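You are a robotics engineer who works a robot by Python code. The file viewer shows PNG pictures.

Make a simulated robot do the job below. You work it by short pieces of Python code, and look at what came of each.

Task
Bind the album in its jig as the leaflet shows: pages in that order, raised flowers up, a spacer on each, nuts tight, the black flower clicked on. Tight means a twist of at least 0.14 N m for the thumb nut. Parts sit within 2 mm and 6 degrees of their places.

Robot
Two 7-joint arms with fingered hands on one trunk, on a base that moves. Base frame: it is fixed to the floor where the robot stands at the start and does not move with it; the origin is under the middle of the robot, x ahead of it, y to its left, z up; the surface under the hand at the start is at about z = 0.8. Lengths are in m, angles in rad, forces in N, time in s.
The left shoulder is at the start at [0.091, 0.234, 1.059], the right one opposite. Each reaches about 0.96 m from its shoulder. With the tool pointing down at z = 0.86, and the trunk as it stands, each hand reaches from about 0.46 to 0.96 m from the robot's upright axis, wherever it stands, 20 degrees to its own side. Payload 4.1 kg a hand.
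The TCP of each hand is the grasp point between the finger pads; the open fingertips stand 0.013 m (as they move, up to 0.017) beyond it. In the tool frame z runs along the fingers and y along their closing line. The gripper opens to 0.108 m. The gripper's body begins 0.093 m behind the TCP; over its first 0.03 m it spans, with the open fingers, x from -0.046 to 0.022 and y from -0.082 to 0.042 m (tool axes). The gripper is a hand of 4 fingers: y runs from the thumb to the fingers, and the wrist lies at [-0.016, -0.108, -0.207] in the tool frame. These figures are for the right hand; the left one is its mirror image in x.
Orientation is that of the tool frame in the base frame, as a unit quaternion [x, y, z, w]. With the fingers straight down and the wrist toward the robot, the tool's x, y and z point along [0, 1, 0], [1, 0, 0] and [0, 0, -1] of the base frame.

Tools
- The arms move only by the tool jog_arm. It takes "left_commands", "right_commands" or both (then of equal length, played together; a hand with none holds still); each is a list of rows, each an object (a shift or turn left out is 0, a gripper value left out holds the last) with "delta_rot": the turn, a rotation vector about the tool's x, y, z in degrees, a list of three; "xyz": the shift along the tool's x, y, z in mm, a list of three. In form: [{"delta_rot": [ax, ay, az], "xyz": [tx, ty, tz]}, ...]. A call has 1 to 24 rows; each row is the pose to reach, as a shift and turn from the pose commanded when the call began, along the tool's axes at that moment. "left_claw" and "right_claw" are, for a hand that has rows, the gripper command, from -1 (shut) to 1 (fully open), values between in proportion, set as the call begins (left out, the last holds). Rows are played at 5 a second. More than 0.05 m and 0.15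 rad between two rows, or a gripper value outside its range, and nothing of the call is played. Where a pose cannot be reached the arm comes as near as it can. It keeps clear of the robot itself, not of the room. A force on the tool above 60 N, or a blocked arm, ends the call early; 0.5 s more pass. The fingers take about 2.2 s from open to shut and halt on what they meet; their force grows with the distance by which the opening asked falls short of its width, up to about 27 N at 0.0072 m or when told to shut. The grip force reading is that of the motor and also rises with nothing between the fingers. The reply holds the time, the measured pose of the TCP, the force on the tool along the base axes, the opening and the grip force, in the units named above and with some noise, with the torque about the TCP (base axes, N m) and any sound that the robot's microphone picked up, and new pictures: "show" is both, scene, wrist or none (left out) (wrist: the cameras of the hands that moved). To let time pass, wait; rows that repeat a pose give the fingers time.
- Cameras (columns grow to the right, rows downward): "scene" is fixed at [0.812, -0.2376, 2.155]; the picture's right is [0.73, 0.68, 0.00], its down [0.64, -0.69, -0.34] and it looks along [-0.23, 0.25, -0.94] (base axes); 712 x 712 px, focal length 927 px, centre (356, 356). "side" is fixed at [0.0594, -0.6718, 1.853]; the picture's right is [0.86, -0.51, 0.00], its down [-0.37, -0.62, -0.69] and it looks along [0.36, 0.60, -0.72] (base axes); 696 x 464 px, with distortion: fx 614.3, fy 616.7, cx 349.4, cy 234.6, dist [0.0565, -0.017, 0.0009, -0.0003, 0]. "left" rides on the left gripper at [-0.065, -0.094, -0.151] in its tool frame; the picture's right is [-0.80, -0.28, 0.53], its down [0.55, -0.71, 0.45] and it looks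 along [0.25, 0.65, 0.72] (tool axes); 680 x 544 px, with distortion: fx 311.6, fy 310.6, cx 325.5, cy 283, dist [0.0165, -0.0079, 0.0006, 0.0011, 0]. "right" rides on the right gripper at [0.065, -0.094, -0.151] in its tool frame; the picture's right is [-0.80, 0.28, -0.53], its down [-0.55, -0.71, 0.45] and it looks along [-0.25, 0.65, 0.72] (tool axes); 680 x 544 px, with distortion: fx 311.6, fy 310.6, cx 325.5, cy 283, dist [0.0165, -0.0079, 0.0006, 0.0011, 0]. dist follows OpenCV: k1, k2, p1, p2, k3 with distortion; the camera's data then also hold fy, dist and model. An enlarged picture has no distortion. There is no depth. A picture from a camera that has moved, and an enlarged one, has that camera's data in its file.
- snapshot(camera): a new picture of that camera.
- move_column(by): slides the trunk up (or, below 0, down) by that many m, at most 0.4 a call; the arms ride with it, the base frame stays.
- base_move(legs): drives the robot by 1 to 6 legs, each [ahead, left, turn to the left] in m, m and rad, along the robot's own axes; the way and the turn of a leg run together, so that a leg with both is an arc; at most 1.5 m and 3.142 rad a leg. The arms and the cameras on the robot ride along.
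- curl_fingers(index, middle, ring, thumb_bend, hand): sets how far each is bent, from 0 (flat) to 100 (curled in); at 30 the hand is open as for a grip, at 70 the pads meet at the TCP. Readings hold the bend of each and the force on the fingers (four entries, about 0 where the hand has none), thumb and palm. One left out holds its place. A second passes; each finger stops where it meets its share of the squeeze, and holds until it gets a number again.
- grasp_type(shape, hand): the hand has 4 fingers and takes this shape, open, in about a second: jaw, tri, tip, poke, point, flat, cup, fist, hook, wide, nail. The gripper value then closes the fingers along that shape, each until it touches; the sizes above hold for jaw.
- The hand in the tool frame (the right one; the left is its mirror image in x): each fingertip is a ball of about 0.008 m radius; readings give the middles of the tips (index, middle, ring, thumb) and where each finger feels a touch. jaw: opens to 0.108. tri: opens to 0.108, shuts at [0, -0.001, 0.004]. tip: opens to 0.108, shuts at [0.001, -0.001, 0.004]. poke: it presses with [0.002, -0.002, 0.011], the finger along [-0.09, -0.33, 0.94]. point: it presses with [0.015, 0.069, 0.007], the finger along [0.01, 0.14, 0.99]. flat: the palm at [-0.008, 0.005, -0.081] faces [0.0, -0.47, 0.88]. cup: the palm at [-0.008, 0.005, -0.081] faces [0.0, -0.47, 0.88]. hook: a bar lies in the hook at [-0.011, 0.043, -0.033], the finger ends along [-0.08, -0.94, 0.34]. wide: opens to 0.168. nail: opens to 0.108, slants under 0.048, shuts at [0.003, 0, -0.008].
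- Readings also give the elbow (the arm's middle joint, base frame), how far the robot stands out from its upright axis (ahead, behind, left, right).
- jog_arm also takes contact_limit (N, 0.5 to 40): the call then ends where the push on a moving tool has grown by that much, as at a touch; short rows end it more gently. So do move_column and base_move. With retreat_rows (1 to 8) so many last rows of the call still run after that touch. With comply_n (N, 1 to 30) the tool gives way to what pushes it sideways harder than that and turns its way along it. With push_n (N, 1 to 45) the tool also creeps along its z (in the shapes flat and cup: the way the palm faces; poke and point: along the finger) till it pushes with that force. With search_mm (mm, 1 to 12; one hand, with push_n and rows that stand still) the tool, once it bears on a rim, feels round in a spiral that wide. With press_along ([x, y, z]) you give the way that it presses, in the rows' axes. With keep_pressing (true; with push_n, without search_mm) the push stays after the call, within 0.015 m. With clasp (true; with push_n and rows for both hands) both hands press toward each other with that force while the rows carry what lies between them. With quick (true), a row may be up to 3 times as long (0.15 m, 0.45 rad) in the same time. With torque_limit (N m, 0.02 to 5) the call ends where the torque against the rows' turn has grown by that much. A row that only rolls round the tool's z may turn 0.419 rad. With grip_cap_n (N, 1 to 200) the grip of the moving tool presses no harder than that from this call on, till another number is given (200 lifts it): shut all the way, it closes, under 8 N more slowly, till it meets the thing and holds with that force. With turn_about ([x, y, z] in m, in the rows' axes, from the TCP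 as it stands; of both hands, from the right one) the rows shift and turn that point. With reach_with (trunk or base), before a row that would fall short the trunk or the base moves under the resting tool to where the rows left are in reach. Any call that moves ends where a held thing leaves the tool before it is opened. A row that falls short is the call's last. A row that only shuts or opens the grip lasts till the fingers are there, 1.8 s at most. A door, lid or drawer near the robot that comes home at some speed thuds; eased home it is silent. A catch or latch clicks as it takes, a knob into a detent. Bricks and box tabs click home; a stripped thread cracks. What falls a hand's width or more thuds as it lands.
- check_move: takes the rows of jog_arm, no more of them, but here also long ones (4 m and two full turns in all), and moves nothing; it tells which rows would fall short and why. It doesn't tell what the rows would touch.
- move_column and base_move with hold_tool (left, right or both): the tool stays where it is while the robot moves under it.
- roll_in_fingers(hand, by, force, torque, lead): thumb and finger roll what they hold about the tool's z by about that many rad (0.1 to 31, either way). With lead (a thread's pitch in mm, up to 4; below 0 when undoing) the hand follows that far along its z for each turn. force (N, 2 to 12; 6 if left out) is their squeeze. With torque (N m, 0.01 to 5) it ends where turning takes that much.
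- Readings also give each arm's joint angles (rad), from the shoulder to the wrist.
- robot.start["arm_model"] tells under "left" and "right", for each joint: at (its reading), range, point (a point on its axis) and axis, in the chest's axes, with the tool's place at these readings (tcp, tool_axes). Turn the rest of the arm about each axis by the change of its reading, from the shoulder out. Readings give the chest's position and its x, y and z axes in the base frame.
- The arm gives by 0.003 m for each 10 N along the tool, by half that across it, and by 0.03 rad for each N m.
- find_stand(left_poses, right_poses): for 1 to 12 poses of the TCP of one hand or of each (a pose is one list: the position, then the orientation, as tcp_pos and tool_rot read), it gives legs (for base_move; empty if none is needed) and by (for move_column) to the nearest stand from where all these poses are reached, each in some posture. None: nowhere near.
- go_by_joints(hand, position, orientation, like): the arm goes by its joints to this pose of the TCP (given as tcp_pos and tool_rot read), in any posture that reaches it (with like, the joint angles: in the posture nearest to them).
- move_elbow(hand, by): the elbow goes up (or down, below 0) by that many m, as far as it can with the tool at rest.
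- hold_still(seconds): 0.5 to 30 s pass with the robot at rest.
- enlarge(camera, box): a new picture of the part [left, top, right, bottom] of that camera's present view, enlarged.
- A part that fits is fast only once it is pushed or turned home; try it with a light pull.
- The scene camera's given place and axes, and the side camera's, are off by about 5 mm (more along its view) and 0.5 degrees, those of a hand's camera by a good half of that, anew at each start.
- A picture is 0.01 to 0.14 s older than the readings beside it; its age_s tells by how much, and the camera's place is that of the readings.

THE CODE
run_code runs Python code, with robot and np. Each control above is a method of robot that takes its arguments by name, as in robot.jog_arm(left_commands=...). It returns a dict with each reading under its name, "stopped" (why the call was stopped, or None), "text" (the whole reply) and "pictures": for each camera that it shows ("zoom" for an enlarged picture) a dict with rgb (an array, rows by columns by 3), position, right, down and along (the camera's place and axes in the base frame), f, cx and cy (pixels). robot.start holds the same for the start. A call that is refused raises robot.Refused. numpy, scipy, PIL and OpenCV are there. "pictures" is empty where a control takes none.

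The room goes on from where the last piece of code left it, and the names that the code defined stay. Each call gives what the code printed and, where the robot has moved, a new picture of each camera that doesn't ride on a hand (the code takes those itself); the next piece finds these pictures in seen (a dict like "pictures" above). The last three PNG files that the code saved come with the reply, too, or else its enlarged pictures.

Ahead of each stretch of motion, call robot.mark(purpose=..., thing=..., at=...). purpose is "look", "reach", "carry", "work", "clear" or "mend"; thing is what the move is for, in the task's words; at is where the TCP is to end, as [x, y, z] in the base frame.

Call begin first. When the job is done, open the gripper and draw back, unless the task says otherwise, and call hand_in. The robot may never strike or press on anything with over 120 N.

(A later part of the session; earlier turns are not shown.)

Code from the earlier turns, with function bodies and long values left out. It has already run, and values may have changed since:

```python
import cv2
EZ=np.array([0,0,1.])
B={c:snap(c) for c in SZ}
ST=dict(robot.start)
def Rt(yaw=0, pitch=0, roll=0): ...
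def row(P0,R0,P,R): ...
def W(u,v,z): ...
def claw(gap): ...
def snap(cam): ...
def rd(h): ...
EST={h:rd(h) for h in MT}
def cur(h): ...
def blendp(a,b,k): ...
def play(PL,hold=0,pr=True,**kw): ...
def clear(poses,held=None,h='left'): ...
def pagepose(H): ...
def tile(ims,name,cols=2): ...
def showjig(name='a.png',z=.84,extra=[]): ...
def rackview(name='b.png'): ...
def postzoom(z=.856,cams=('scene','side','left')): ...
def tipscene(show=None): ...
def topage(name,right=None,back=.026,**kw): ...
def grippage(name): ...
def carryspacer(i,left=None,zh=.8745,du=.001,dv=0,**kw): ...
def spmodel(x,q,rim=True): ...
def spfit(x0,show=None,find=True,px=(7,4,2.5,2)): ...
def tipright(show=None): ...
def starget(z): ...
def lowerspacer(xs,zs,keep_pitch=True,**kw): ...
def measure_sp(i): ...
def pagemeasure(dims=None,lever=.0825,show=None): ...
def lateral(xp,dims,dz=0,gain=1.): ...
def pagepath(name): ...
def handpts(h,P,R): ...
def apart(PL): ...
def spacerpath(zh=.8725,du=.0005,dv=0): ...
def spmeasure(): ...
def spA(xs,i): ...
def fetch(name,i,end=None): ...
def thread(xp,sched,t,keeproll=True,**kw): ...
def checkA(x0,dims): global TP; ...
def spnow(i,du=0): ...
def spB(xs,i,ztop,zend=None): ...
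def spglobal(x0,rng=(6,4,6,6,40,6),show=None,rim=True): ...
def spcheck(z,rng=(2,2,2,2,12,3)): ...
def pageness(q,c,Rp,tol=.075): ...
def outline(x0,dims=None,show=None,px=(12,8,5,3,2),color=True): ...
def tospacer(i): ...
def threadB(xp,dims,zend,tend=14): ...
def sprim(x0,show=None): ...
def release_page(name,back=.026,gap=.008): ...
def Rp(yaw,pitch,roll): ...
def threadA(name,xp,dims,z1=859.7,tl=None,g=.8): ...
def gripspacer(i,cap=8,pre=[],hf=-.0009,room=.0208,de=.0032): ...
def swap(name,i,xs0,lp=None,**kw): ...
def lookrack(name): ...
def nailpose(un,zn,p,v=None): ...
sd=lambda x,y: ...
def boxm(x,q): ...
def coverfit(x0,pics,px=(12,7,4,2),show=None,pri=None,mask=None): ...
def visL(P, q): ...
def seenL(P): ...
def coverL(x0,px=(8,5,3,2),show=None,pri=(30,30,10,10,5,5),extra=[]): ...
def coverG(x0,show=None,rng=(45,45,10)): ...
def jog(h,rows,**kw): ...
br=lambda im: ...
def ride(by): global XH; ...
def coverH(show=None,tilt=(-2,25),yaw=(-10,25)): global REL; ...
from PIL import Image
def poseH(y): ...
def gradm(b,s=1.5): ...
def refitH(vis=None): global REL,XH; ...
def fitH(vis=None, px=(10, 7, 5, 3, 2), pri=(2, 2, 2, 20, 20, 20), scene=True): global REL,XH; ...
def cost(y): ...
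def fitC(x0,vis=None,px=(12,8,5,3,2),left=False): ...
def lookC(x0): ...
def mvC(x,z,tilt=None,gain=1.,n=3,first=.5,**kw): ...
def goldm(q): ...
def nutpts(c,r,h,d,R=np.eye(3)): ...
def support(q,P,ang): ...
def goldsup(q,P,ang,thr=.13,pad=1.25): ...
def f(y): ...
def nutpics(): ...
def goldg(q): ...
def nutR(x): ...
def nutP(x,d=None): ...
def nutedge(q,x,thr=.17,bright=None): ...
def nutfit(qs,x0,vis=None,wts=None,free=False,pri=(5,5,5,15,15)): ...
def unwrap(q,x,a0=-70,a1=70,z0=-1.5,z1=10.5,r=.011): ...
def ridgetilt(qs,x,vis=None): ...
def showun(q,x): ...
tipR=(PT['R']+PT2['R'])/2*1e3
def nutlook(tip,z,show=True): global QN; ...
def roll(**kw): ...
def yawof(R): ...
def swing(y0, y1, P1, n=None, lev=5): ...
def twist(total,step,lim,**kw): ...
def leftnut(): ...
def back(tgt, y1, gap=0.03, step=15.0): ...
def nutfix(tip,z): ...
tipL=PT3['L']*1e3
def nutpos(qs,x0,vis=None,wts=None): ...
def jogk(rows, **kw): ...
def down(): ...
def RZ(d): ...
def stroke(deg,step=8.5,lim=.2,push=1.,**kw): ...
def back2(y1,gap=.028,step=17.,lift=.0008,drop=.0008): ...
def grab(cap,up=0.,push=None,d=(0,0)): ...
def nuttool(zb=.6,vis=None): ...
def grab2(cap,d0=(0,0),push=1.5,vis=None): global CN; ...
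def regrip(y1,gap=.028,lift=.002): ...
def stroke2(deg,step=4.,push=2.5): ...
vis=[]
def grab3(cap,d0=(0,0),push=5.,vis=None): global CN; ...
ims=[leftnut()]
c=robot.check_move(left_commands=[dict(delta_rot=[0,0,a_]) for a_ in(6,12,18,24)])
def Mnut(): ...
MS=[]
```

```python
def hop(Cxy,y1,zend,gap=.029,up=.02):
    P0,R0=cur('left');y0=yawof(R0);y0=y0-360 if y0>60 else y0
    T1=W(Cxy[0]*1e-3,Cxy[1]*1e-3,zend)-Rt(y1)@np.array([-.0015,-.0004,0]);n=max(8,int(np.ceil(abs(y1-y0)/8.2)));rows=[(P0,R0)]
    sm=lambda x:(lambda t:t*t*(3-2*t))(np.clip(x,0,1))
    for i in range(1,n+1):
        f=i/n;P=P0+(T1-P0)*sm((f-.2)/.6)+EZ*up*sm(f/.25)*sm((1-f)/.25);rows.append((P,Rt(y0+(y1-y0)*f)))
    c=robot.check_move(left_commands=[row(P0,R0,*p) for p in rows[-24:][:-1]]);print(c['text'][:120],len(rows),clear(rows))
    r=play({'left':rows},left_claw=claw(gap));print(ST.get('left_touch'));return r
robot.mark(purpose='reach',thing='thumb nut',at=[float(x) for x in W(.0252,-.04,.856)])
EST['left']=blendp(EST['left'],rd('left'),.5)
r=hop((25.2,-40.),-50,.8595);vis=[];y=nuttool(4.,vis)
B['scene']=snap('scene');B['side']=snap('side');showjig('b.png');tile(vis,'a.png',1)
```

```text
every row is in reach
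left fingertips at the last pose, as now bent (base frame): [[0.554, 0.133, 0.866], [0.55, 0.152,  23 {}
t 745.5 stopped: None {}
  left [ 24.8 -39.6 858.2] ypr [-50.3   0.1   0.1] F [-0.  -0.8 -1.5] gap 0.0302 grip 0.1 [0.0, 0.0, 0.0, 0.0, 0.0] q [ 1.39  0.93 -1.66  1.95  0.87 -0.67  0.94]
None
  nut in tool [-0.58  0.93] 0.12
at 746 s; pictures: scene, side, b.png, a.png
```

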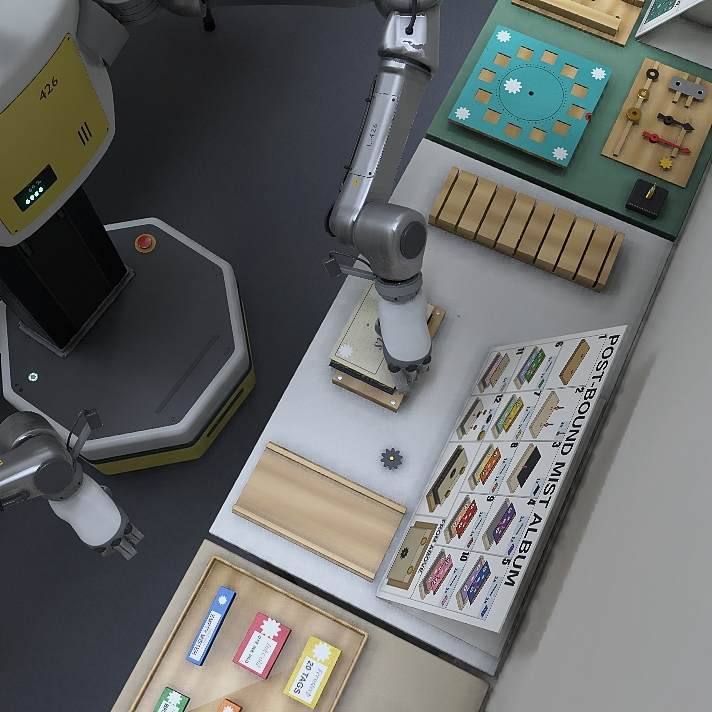

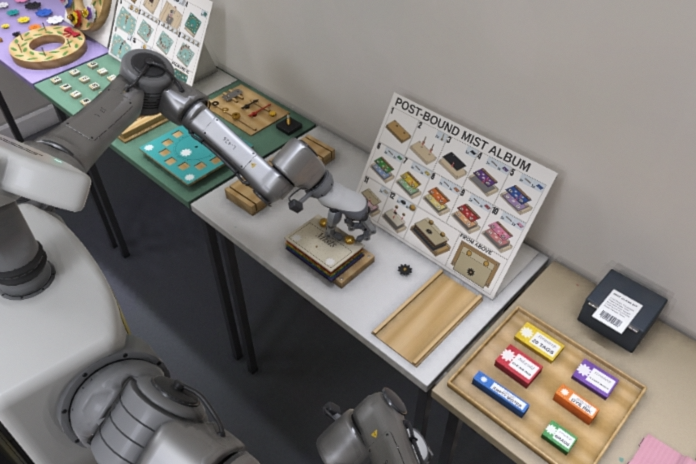

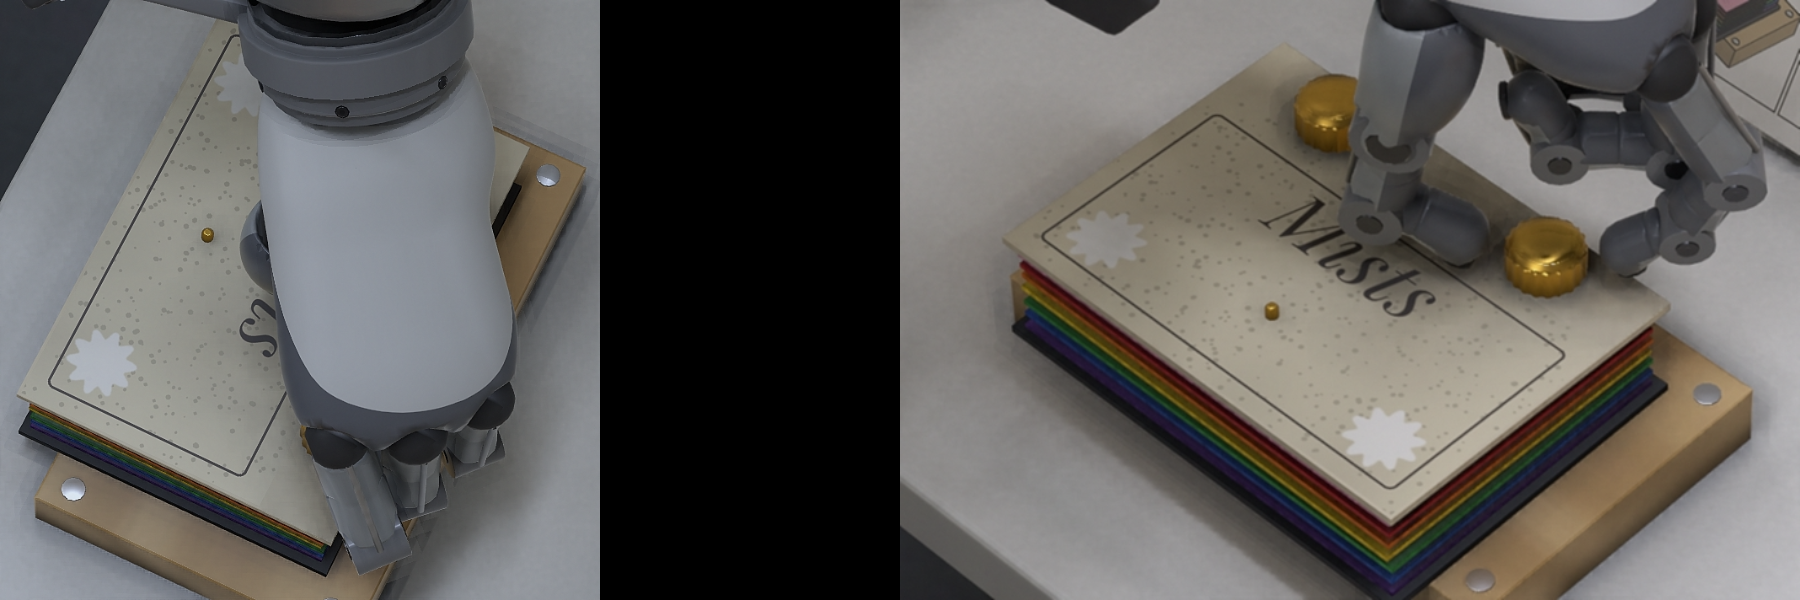

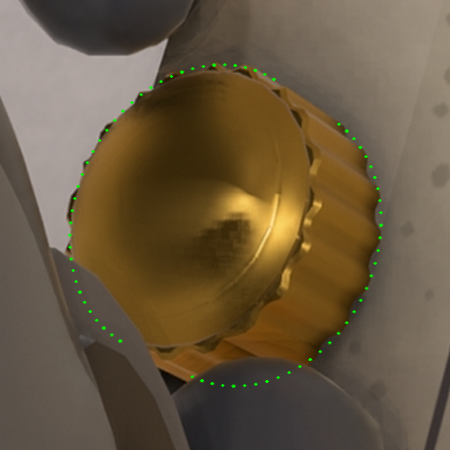

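```python
robot.mark(purpose='work',thing='thumb nut',at=[float(x) for x in W(.0252,-.04,.855)])
P,R=cur('left');CN=P+R@np.array([y[0],y[1],0])*1e-3;T1=CN-Rt(-64)@np.array([-.0015,-.0004,0])-.0018*EZ
jogk([((P+T1)/2,Rt(-57)),(T1,Rt(-64))]);vis=[];y=nuttool(2.)
grab3(16,d0=.6*(y-np.array([-1.5,-.4])),vis=vis)
MS=[]
for k in range(3):
    if abs(nuttool(.4)[0]+1.5)>3.3:break
    r=stroke2(54,step=4.5,push=5.);MS.append(round(Mnut(),3));nuttool(.4,vis)
print(MS);tile(vis,'a.png',3)
```

```text
t 746.4 stopped: None {}
  left [ 26.4 -40.2 855.1] ypr [-64.2  -0.1   0. ] F [-0.3  0.9  0.3] gap 0.0303 grip 0.0 [0.1, 0.0, 0.1, 0.1, 0.0] q [ 1.49  0.92 -1.75  1.89  1.16 -0.49  0.54]
  touch None M [-0.01, 0.03, -0.05] 
  nut in tool [-1.07 -0.72] 0.11
t 747.2 stopped: None {}
  left [ 27.2 -39.7 855.1] ypr [-64.   -0.1  -0.1] F [1.4 1.2 2.8] gap 0.0307 grip 0.0 [0.0, 0.1, 0.0, 0.0, 0.1] q [ 1.48  0.92 -1.75  1.89  1.16 -0.49  0.54]
  touch None M [-0.02, 0.06, 0.0] 
  nut in tool [-2.35 -1.68] 0.08
t 748.9 stopped: None {'left_mean force': [2.16, 0.77, 5.41]}
  left [ 26.5 -40.2 854.3] ypr [-64.  -0.   0.] F [ 2.7 -0.5  5.8] gap 0.0242 grip 0.0 [0.0, 0.0, 0.0, 0.0, 0.5] q [ 1.48  0.93 -1.75  1.89  1.16 -0.49  0.55]
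  touch [None, None, None, [0.0007, -0.0118, -0.0089]] M [-0.05, -0.01, 0.05] 
  nut in tool [-2.31 -1.1 ] 0.1
  nut in tool [-2.31 -1.09] 0.1
t 751.8 stopped: None {}
  left [ 24.2 -41.9 855.2] ypr [-118.1   -0.     0.1] F [-0.5 -2.2  3.8] gap 0.0172 grip 15.6 [16.1, 0.0, 0.0, 0.1, 14.9] q [ 1.37  0.75 -1.36  1.45  2.13 -1.09 -1.15]
  touch [[-0.0012, 0.0077, -0.0072], None, None, [-0.001, -0.013, -0.0083]] M [0.02, -0.01, 0.06] 
  nut in tool [-1.75 -2.09] 0.11
  nut in tool [-1.76 -2.1 ] 0.12
  nut in tool [-1.76 -2.09] 0.11
t 754.7 stopped: None {}
  left [ 22.1 -43.2 855.7] ypr [-172.     0.3   -0.1] F [ 0.9 -0.2  3.7] gap 0.0155 grip 16.1 [13.8, 0.0, 0.0, 0.0, 12.7] q [ 1.41  0.44 -1.27  1.02  2.07 -1.78 -1.99]
  touch [[-0.0027, 0.0092, -0.0016], None, None, [-0.0002, -0.013, -0.002]] M [0.03, 0.0, 0.12] 
  nut in tool [-3.05 -2.73] 0.16
  nut in tool [-3.05 -2.72] 0.16
  nut in tool [-3.05 -2.74] 0.15
t 757.6 stopped: None {}
  left [ 19.8 -42.9 854.8] ypr [134.    0.5   0.2] F [-6.5 -4.5  5.1] gap 0.0139 grip 16.8 [17.5, 0.0, 0.0, 0.0, 10.6] q [ 1.45  0.33 -1.37  1.1   1.78 -2.03 -2.72]
  touch [[-0.0063, 0.0087, 0.0007], None, None, [-0.0058, -0.0119, -0.0016]] M [0.07, 0.09, 0.18] 
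  nut in tool [-8.33 -2.37] 0.17
  nut in tool [-8.32 -2.31] 0.16
[np.float64(0.057), np.float64(0.123), np.float64(0.188)]
at 758 s; pictures: scene, side, a.png
```

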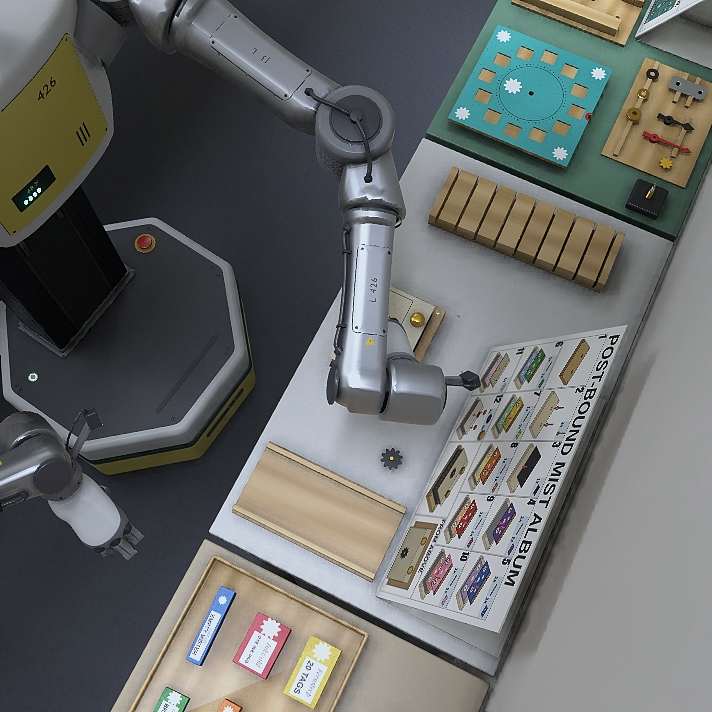

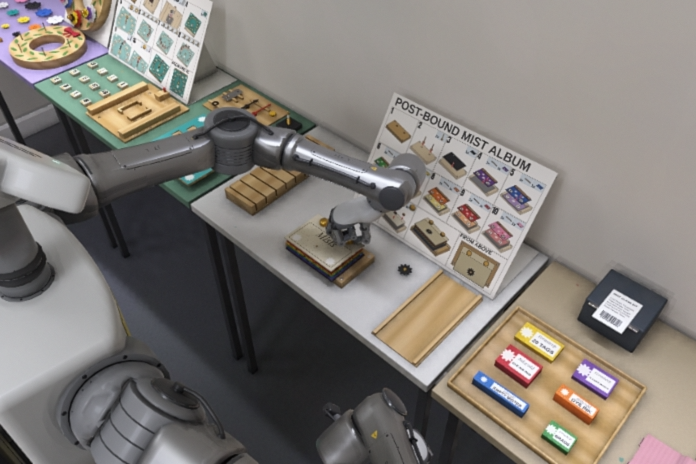

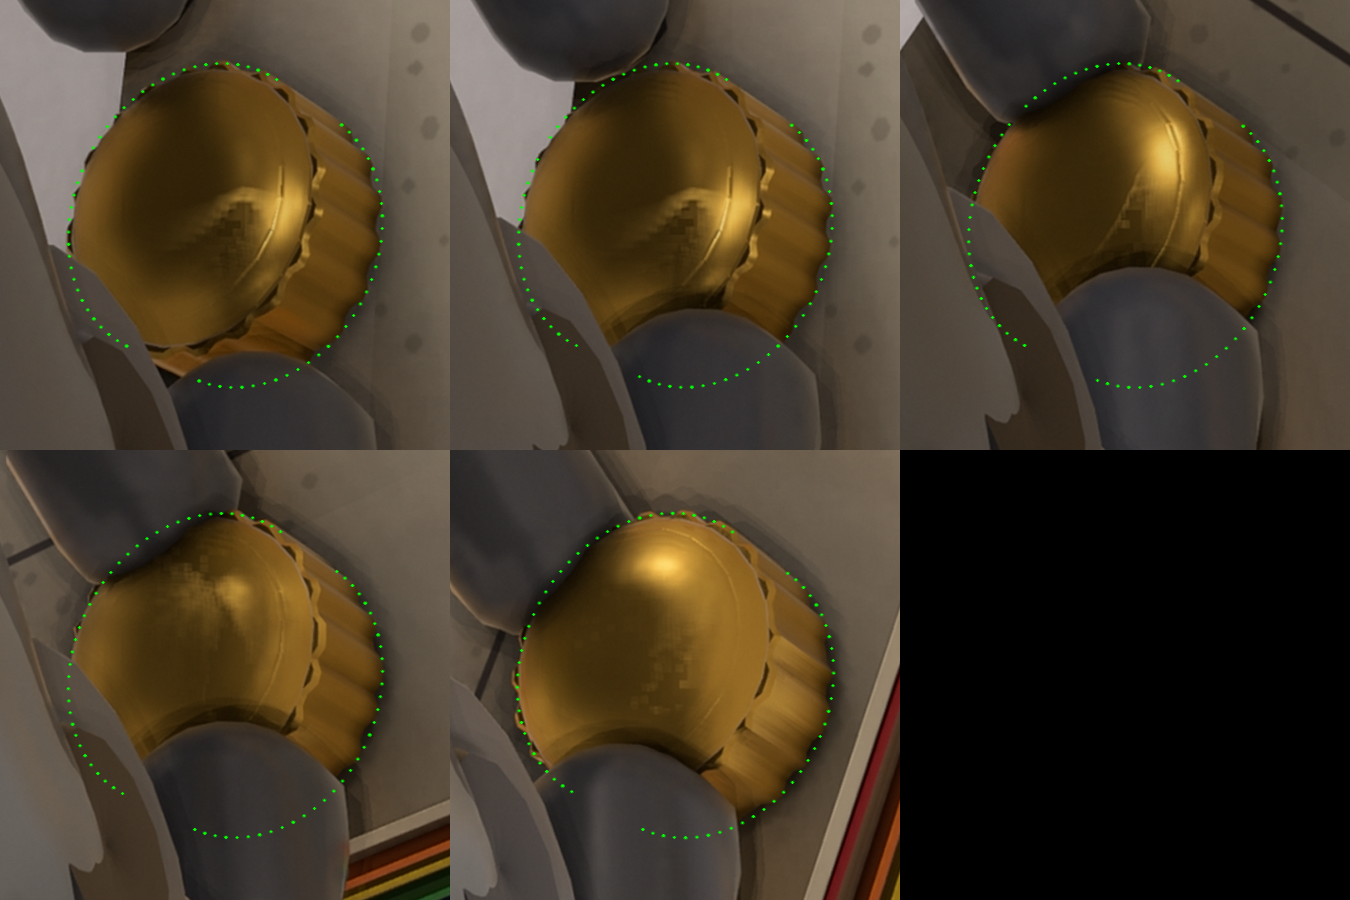

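```python
robot.mark(purpose='reach',thing='thumb nut',at=[float(x) for x in W(.0257,.0402,.856)])
EST['left']=blendp(EST['left'],rd('left'),.5)
def hop(Cxy,y1,zend,gap=.029,up=.02):
    P0,R0=cur('left');y0=yawof(R0);y0=y0-360 if y0>60 else y0
    T1=W(Cxy[0]*1e-3,Cxy[1]*1e-3,zend)-Rt(y1)@np.array([-.0015,-.0004,0]);n=max(12,int(np.ceil(abs(y1-y0)/8.2)));rows=[(P0,R0)]*2
    sm=lambda x:(lambda t:t*t*(3-2*t))(np.clip(x,0,1))
    for i in range(1,n+1):
        f=i/n;P=P0+(T1-P0)*sm((f-.2)/.6)+EZ*up*sm(f/.25)*sm((1-f)/.25);rows.append((P,Rt(y0+(y1-y0)*f)))
    c=robot.check_move(left_commands=[row(P0,R0,*p) for p in rows[-24:]]);print(c['text'][:120],len(rows),clear(rows))
    r=play({'left':rows},left_claw=claw(gap));print(ST.get('left_touch'));return r
r=hop((25.5,40.3),-125,.8585);vis=[];y=nuttool(3.,vis)
xr,qs=nutfix(tipR,854.3);showjig('b.png');tile(vis,'a.png',1)
```

```text
every row is in reach
left fingertips at the last pose, as now bent (base frame): [[0.518, 0.211, 0.866], [0.534, 0.221, 15 {}
t 762.7 stopped: None {}
  left [ 27.9  40.9 856.9] ypr [-125.    -0.1    0.1] F [ 0.  -0.2 -0.1] gap 0.0291 grip 0.0 [0.0, 0.0, 0.0, 0.0, 0.1] q [ 1.39  0.87 -1.43  1.44  2.26 -1.19 -1.4 ]
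None
  nut in tool [-1.58  1.09] 0.17
  nut [ 25.52 -40.   854.64] 0.063
at 763 s; pictures: scene, side, b.png, a.png
```

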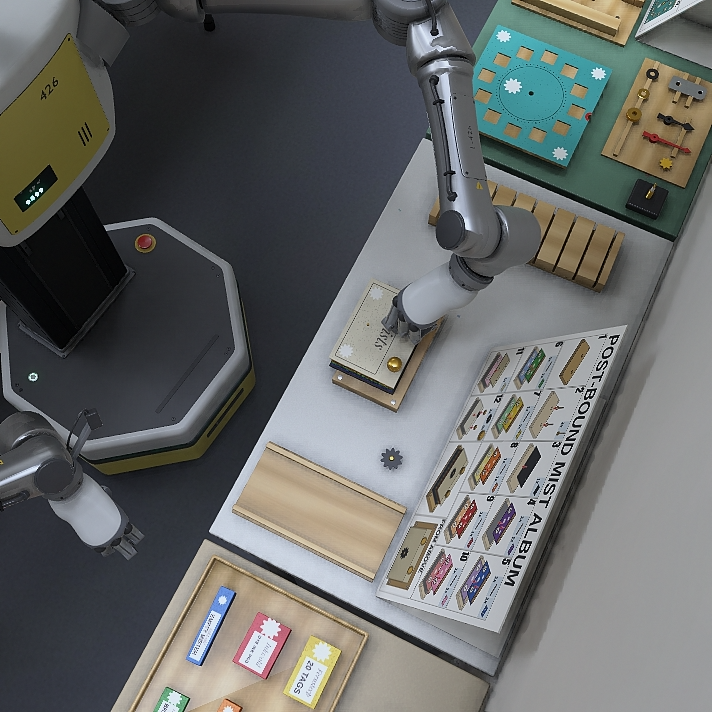

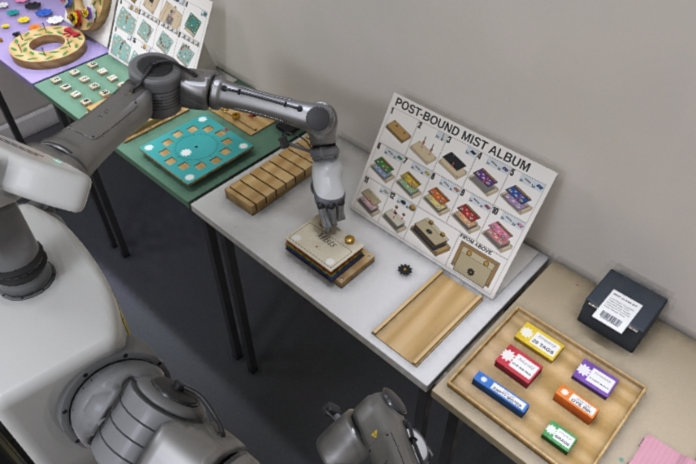

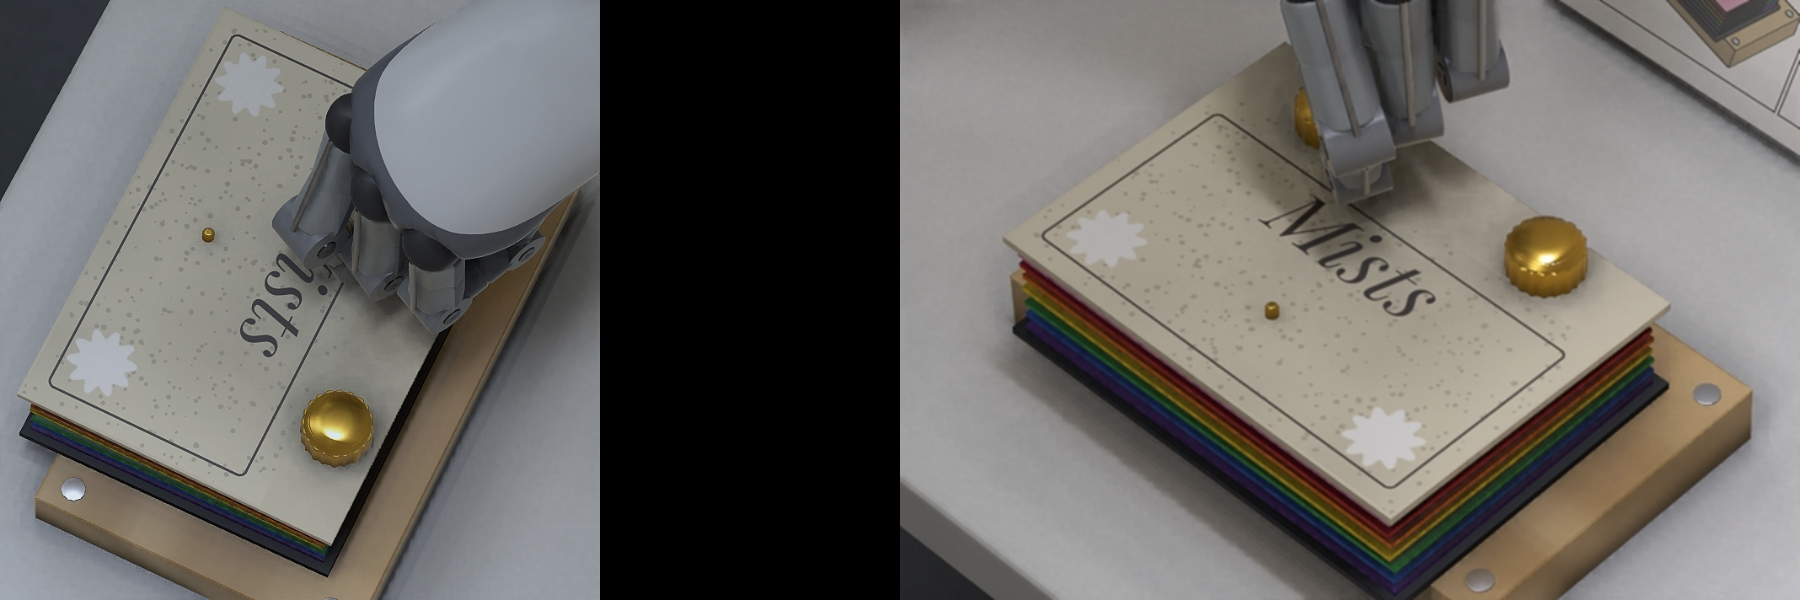

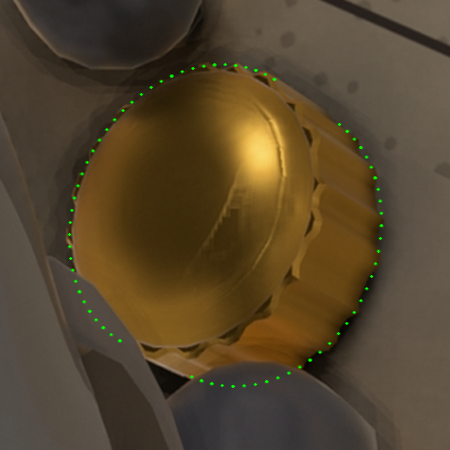

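```python
robot.mark(purpose='work',thing='thumb nut',at=[float(x) for x in W(.0255,.0402,.8555)])
P,R=cur('left');CN=P+R@np.array([y[0],y[1],0])*1e-3;T1=CN-Rt(-149)@np.array([-.0013,-.0004,0])-.0012*EZ
jogk([(P+(T1-P)*(i+1)/3,Rt(-125-8*(i+1))) for i in range(3)]);vis=[];y=nuttool(1.8)
def grab4(cap,d0=(0,0),vis=None,up=.9):
    global CN
    P,R=cur('left');P=P+R@np.array([d0[0],d0[1],0])*1e-3
    r=jogk([(P,R)]*3,push_n=2.);P,R=cur('left');y=nuttool(.5,vis);e=np.clip(y-np.array([-1.3,-.4]),-2.5,2.5)*.7
    CN=P+R@np.array([y[0],y[1],0])*1e-3;P=P+R@np.array([e[0],e[1],0])*1e-3+up*1e-3*EZ
    r=jogk([(P,R)]*4,left_claw=-1,grip_cap_n=cap);y=nuttool(1.,vis);return r
def tw(deg,step=3.5,lim=.3):
    P,R=cur('left');n=int(np.ceil(deg/step-1e-6));C=CN.copy();C[2]=P[2]
    r=jogk([(C+RZ(-a)@(P-C),RZ(-a)@R) for a in np.linspace(0,deg,n+1)[1:]],torque_limit=lim);m=Mnut();print('  => torque on nut',round(m,3));return r,m
grab4(23,d0=.6*(y-np.array([-1.3,-.4])),vis=vis);ims=[leftnut()]
r,m=tw(7);ims.append(leftnut())
tile([cv2.resize(i[80:380,100:420],(560,525),interpolation=cv2.INTER_CUBIC) for i in ims],'a.png',3)
```

```text
t 763.9 stopped: None {}
  left [ 26.   38.4 855.7] ypr [-149.4    0.1   -0.1] F [-0.3  0.3  0.4] gap 0.0293 grip 0.0 [0.0, 0.1, 0.1, 0.0, 0.0] q [ 1.41  0.74 -1.4   1.27  2.26 -1.5  -1.75]
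  touch None M [0.03, 0.02, 0.0] 
  nut in tool [-2.22 -1.01] 0.15
t 765.4 stopped: None {'left_mean force': [-0.11, -0.93, 1.11]}
  left [ 26.1  38.7 855.5] ypr [-149.3    0.1   -0.1] F [ 0.  -0.3  0.4] gap 0.0293 grip 0.1 [0.0, 0.2, 0.0, 0.1, 0.0] q [ 1.41  0.74 -1.4   1.27  2.26 -1.5  -1.75]
  touch None M [0.03, -0.01, 0.0] 
  nut in tool [-2.52 -1.23] 0.11
t 767.3 stopped: None {'left_mean force': [0.26, -0.32, 1.51]}
  left [ 25.7  40.8 855.9] ypr [-149.3    0.1   -0.1] F [ 0.5 -0.1  0.3] gap 0.0177 grip 23.1 [13.0, 0.1, 0.0, 0.0, 13.5] q [ 1.41  0.75 -1.4   1.27  2.26 -1.5  -1.75]
  touch [[-0.0012, 0.0109, -0.005], None, None, [0.0006, -0.0111, -0.0051]] M [0.04, -0.02, 0.09] 
  nut in tool [-0.31 -0.82] 0.16
t 768.2 stopped: None {}
  left [ 23.9  42.9 857.1] ypr [-156.4    0.     0.3] F [-3.4  4.7  2.3] gap 0.0149 grip 23.3 [20.5, 0.0, 0.1, 0.0, 20.5] q [ 1.41  0.72 -1.39  1.25  2.23 -1.57 -1.84]
  touch [[0.0011, 0.0096, -0.0041], None, None, [0.0012, -0.0104, -0.0032]] M [0.0, 0.02, 0.04] 
  nut in tool [ 1.17 -1.53] 0.16
  => torque on nut 0.033
at 768 s; pictures: scene, side, a.png
```

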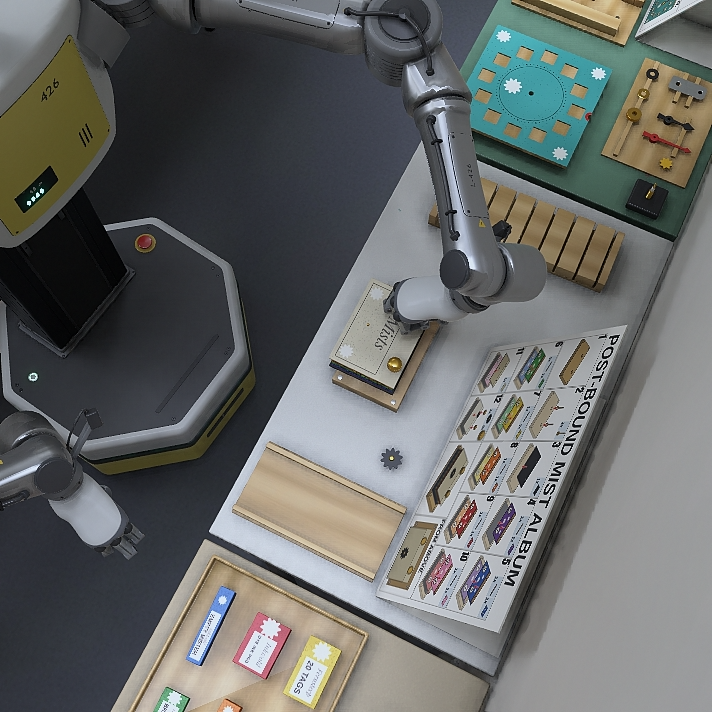

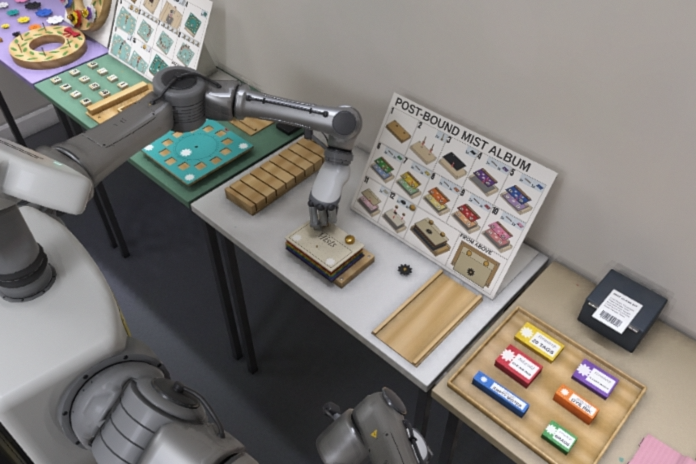

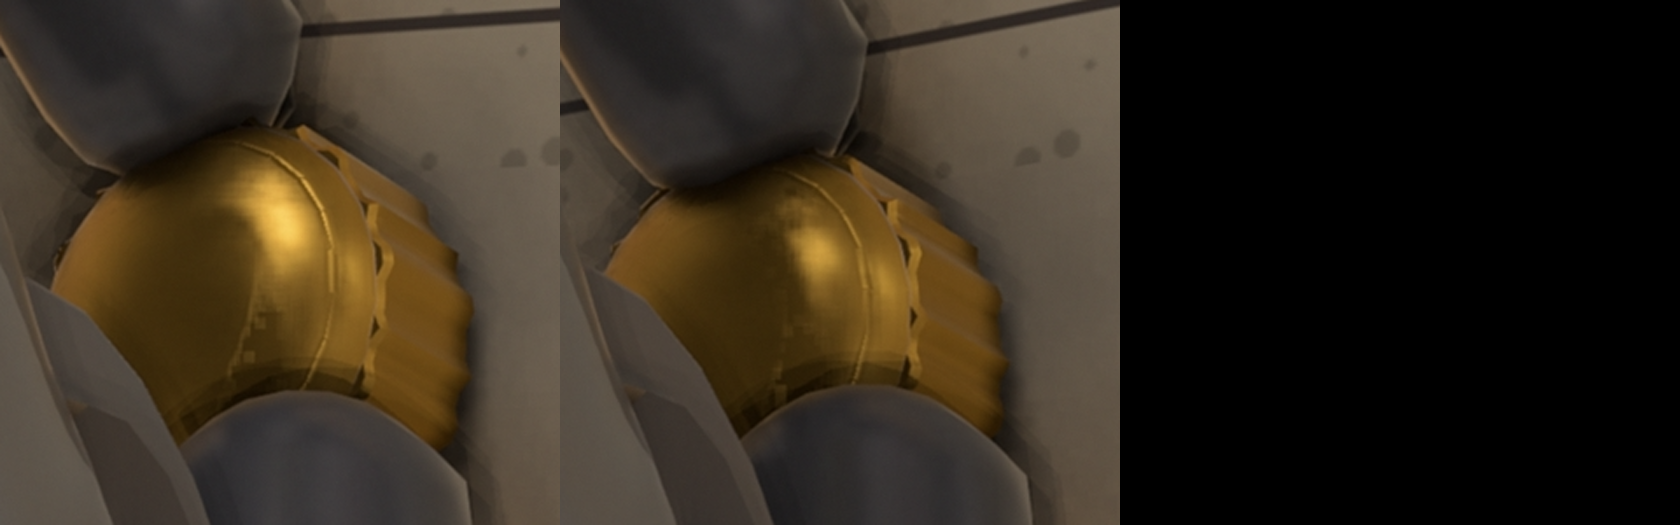

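```python
def tw(deg,step=3.5,lim=.3,dx=0.):
    global CN
    P,R=cur('left');n=int(np.ceil(deg/step-1e-6));C=CN.copy();C[2]=P[2];d=R[:,0]*dx*1e-3
    r=jogk([(C+RZ(-a)@(P+d*min(1,2*a/deg)-C),RZ(-a)@R) for a in np.linspace(0,deg,n+1)[1:]],torque_limit=lim);m=Mnut();print('  => torque on nut',round(m,3));return r,m
r,m=tw(13,dx=1.8);ims.append(leftnut())
tile([cv2.resize(i[80:380,100:420],(560,525),interpolation=cv2.INTER_CUBIC) for i in ims[-3:]],'a.png',3)
```

```text
t 769.5 stopped: None {}
  left [ 26.   41.2 857.5] ypr [-168.9   -0.1   -0.2] F [-0.7  7.8  3.4] gap 0.0152 grip 22.6 [21.5, 0.0, 0.1, 0.0, 22.3] q [ 1.42  0.66 -1.39  1.2   2.18 -1.7  -2.01]
  touch [[-0.0008, 0.0101, -0.0047], None, None, [0.0028, -0.01, -0.0026]] M [0.05, -0.04, 0.27] 
  nut in tool [-0.02 -1.39] 0.12
  => torque on nut 0.259
at 769 s; pictures: scene, side, a.png
```

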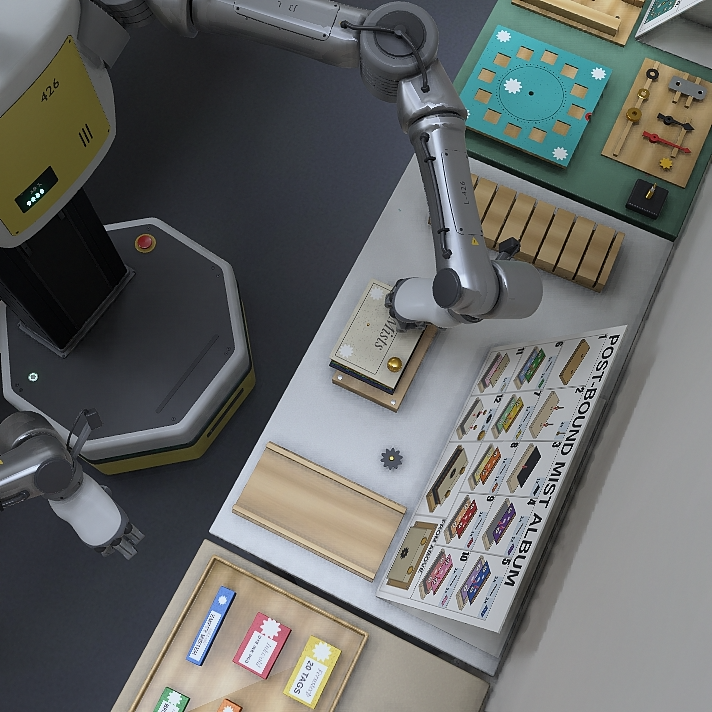

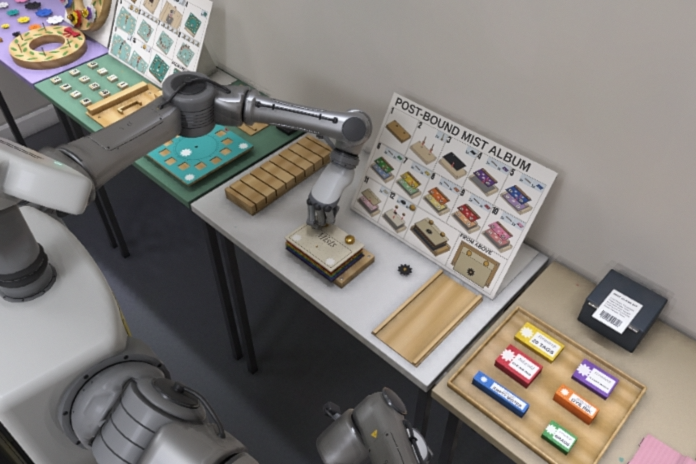

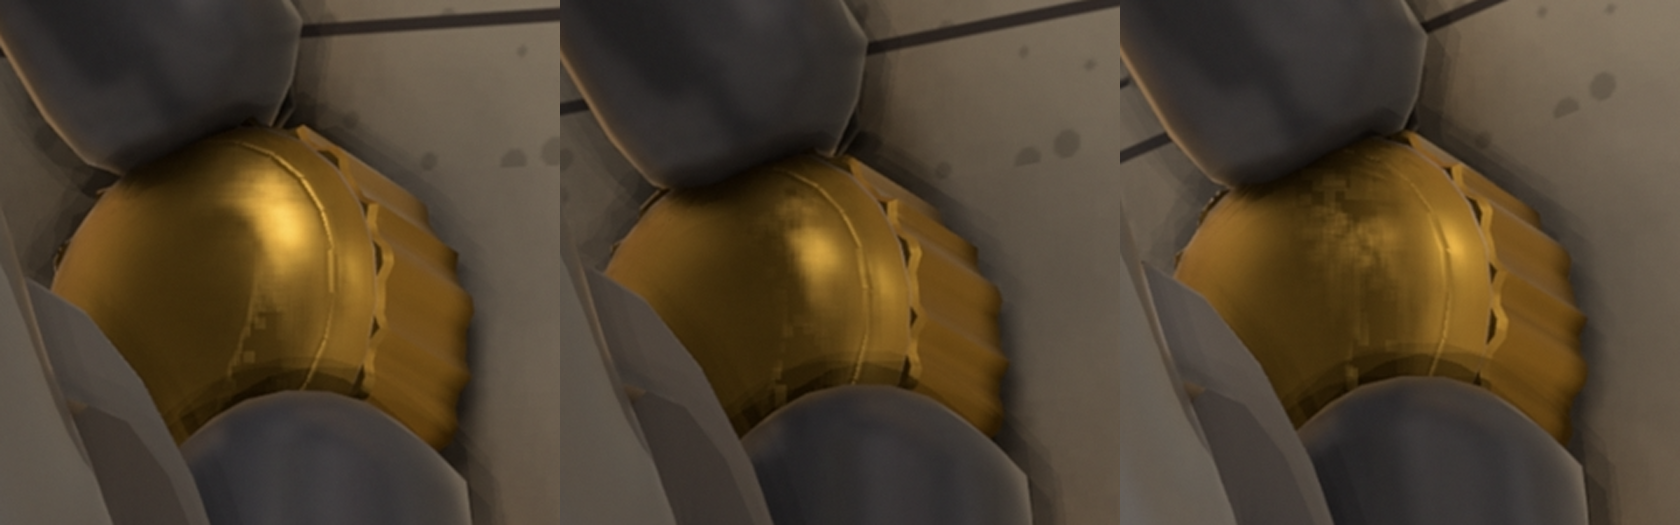

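```python
robot.mark(purpose='reach',thing='thumb nut',at=[float(x) for x in W(.0255,-.04,.856)])
def hop(Cxy,y1,zend,gap=.029,up=.02,nmin=9):
    P0,R0=cur('left');y0=yawof(R0);y0=y0-360 if y0>60 else y0
    T1=W(Cxy[0]*1e-3,Cxy[1]*1e-3,zend)-Rt(y1)@np.array([-.0015,-.0004,0]);n=max(nmin,int(np.ceil(abs(y1-y0)/8.2)));rows=[(P0,R0)]*2
    sm=lambda x:(lambda t:t*t*(3-2*t))(np.clip(x,0,1))
    for i in range(1,n+1):
        f=i/n;P=P0+(T1-P0)*sm((f-.2)/.6)+EZ*up*sm(f/.25)*sm((1-f)/.25);rows.append((P,Rt(y0+(y1-y0)*f)))
    c=robot.check_move(left_commands=[row(P0,R0,*p) for p in rows[-24:]]);print(c['text'][:60],len(rows),clear(rows))
    r=play({'left':rows},left_claw=claw(gap));print(ST.get('left_touch'));return r
r=hop((25.5,-40.),-150,.8585,nmin=12);vis=[];y=nuttool(2.2,vis)
xl,qs=nutfix(tipL,854.5)
robot.mark(purpose='work',thing='thumb nut',at=[float(x) for x in W(.0255,-.04,.8555)])
print(y)
```

```text
every row is in reach
left fingertips at the last pose, as n 14 {}
t 774.3 stopped: None {}
  left [ 25.5 -41.4 857.8] ypr [-150.3   -0.     0.1] F [-0.5 -0.5 -0.6] gap 0.0294 grip 0.2 [0.0, 0.0, 0.0, 0.0, 0.0] q [ 1.42  0.57 -1.34  1.16  2.2  -1.51 -1.69]
None
  nut in tool [-2.29 -1.64] 0.11
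  nut [ 25.89  39.97 854.5 ] 0.079
[-2.2909 -1.6411]
at 774 s; pictures: scene, side, 2480_zoom.png, 2483_zoom.png, 2484_zoom.png
```

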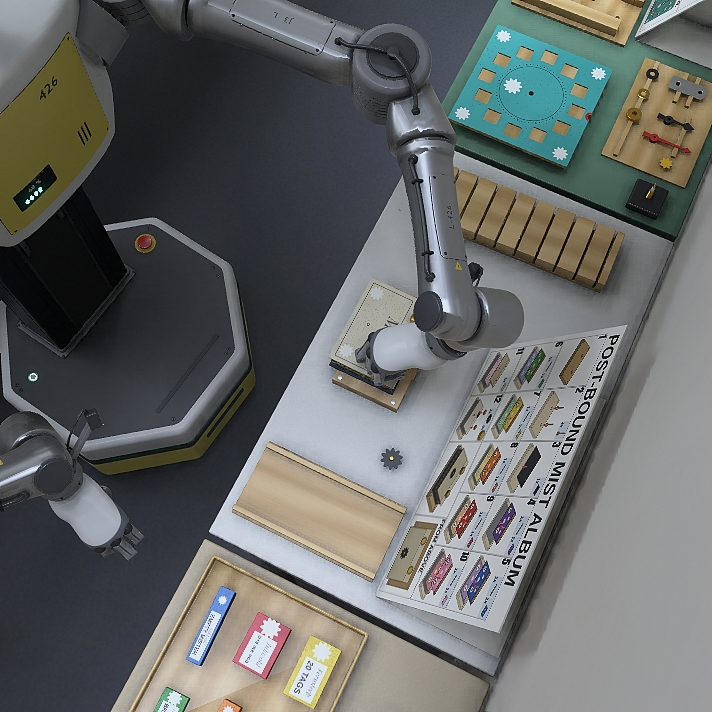

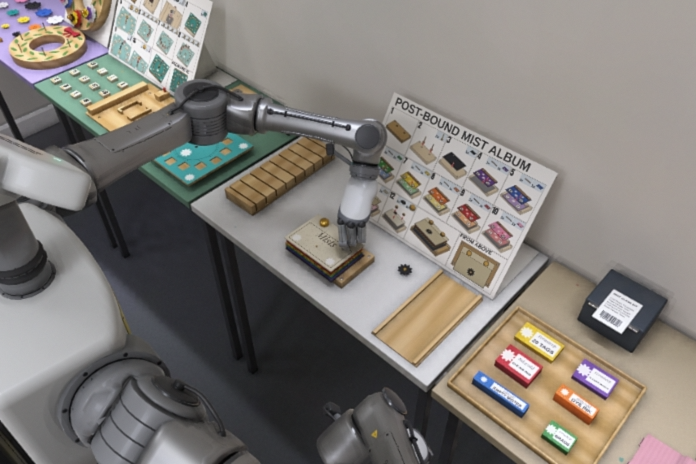

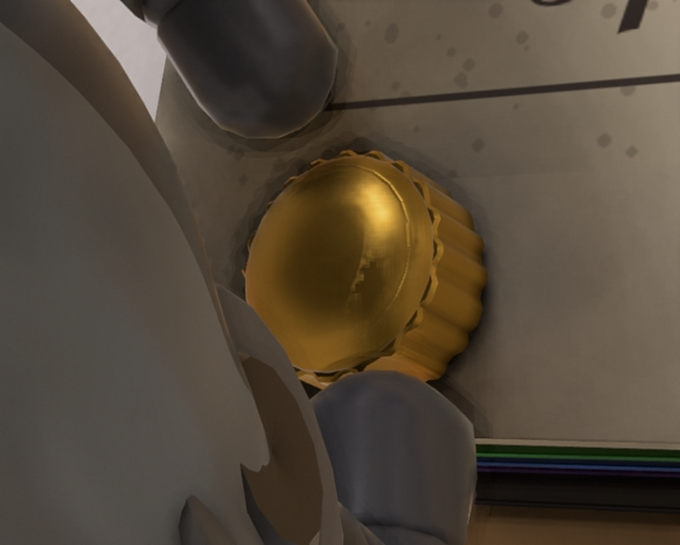

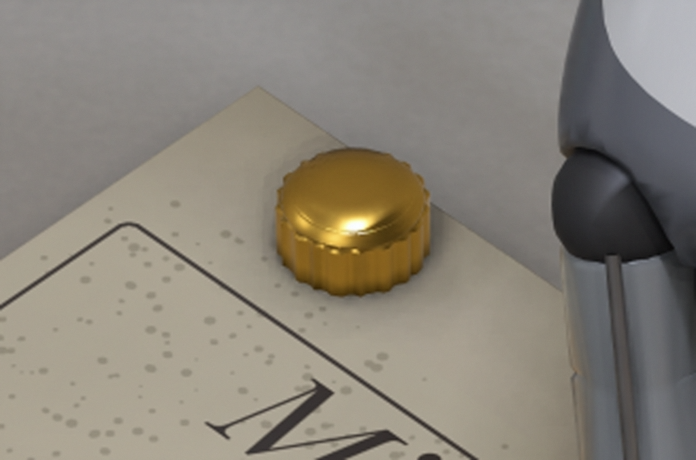

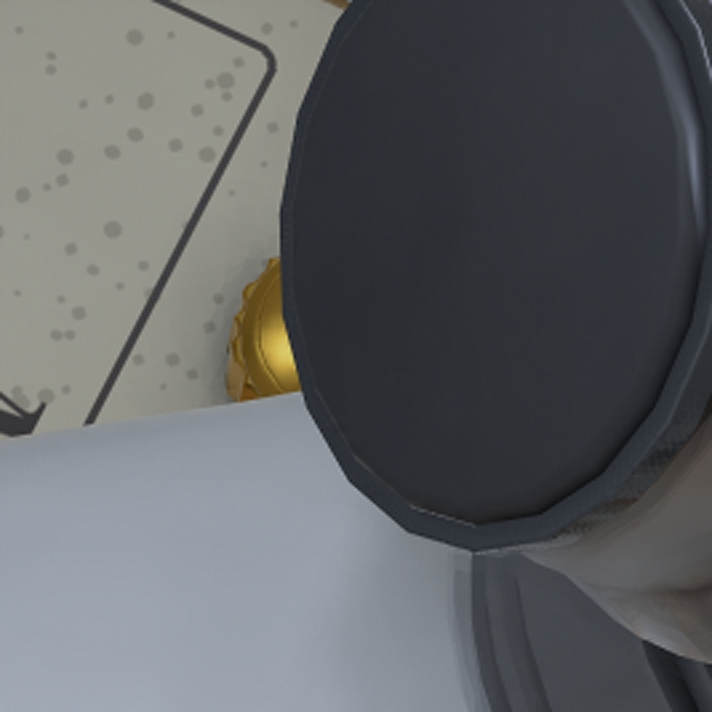

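```python
vis=[];grab4(23,d0=.6*(y-np.array([-1.3,-.4])),vis=vis);ims=[leftnut()]
y=nuttool(1.);r,m=tw(17.5,dx=float(np.clip(y[0]+1.3,-1.5,1.5))*.7+.5);ims.append(leftnut())
tile([cv2.resize(i[80:380,100:420],(560,525),interpolation=cv2.INTER_CUBIC) for i in ims[-3:]],'a.png',3)
```

```text
t 775.1 stopped: None {'left_mean force': [0.36, -0.3, 0.18]}
  left [ 25.8 -40.4 856.2] ypr [-150.6   -0.1    0.3] F [-1.3 -1.2  2.1] gap 0.0294 grip 0.1 [0.1, 0.1, 0.1, 0.0, 0.1] q [ 1.41  0.57 -1.34  1.16  2.19 -1.51 -1.7 ]
  touch None M [-0.05, 0.03, 0.03] 
  nut in tool [-1.72 -0.32] 0.13
t 778.0 stopped: None {'left_mean force': [-8.07, 10.75, 4.87]}
  left [ 23.5 -33.4 857.6] ypr [-150.4   -0.1   -0. ] F [-6.9 14.2  5. ] gap 0.0125 grip 23.2 [25.0, 0.0, 0.1, 0.1, 21.5] q [ 1.41  0.58 -1.34  1.16  2.19 -1.52 -1.7 ]
  touch [[0.0012, 0.0074, -0.0022], None, None, [0.0038, -0.0103, -0.001]] M [0.0, 0.0, -0.08] 
  nut in tool [1.44 0.02] 1.02
  nut in tool [ 5.97 -1.05] 0.19
t 779.9 stopped: None {}
  left [ 24.1 -33.3 858.3] ypr [-167.4   -0.3   -0.2] F [-5.6 19.4  6.7] gap 0.0125 grip 23.2 [23.0, 0.1, 0.0, 0.0, 24.3] q [ 1.43  0.48 -1.32  1.04  2.13 -1.71 -1.94]
  touch [[0.0006, 0.0094, -0.0005], None, None, [0.0037, -0.0086, -0.001]] M [-0.06, -0.02, 0.1] 
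  nut in tool [ 1.49 -0.16] 0.99
  => torque on nut 0.099
at 780 s; pictures: scene, side, a.png
```

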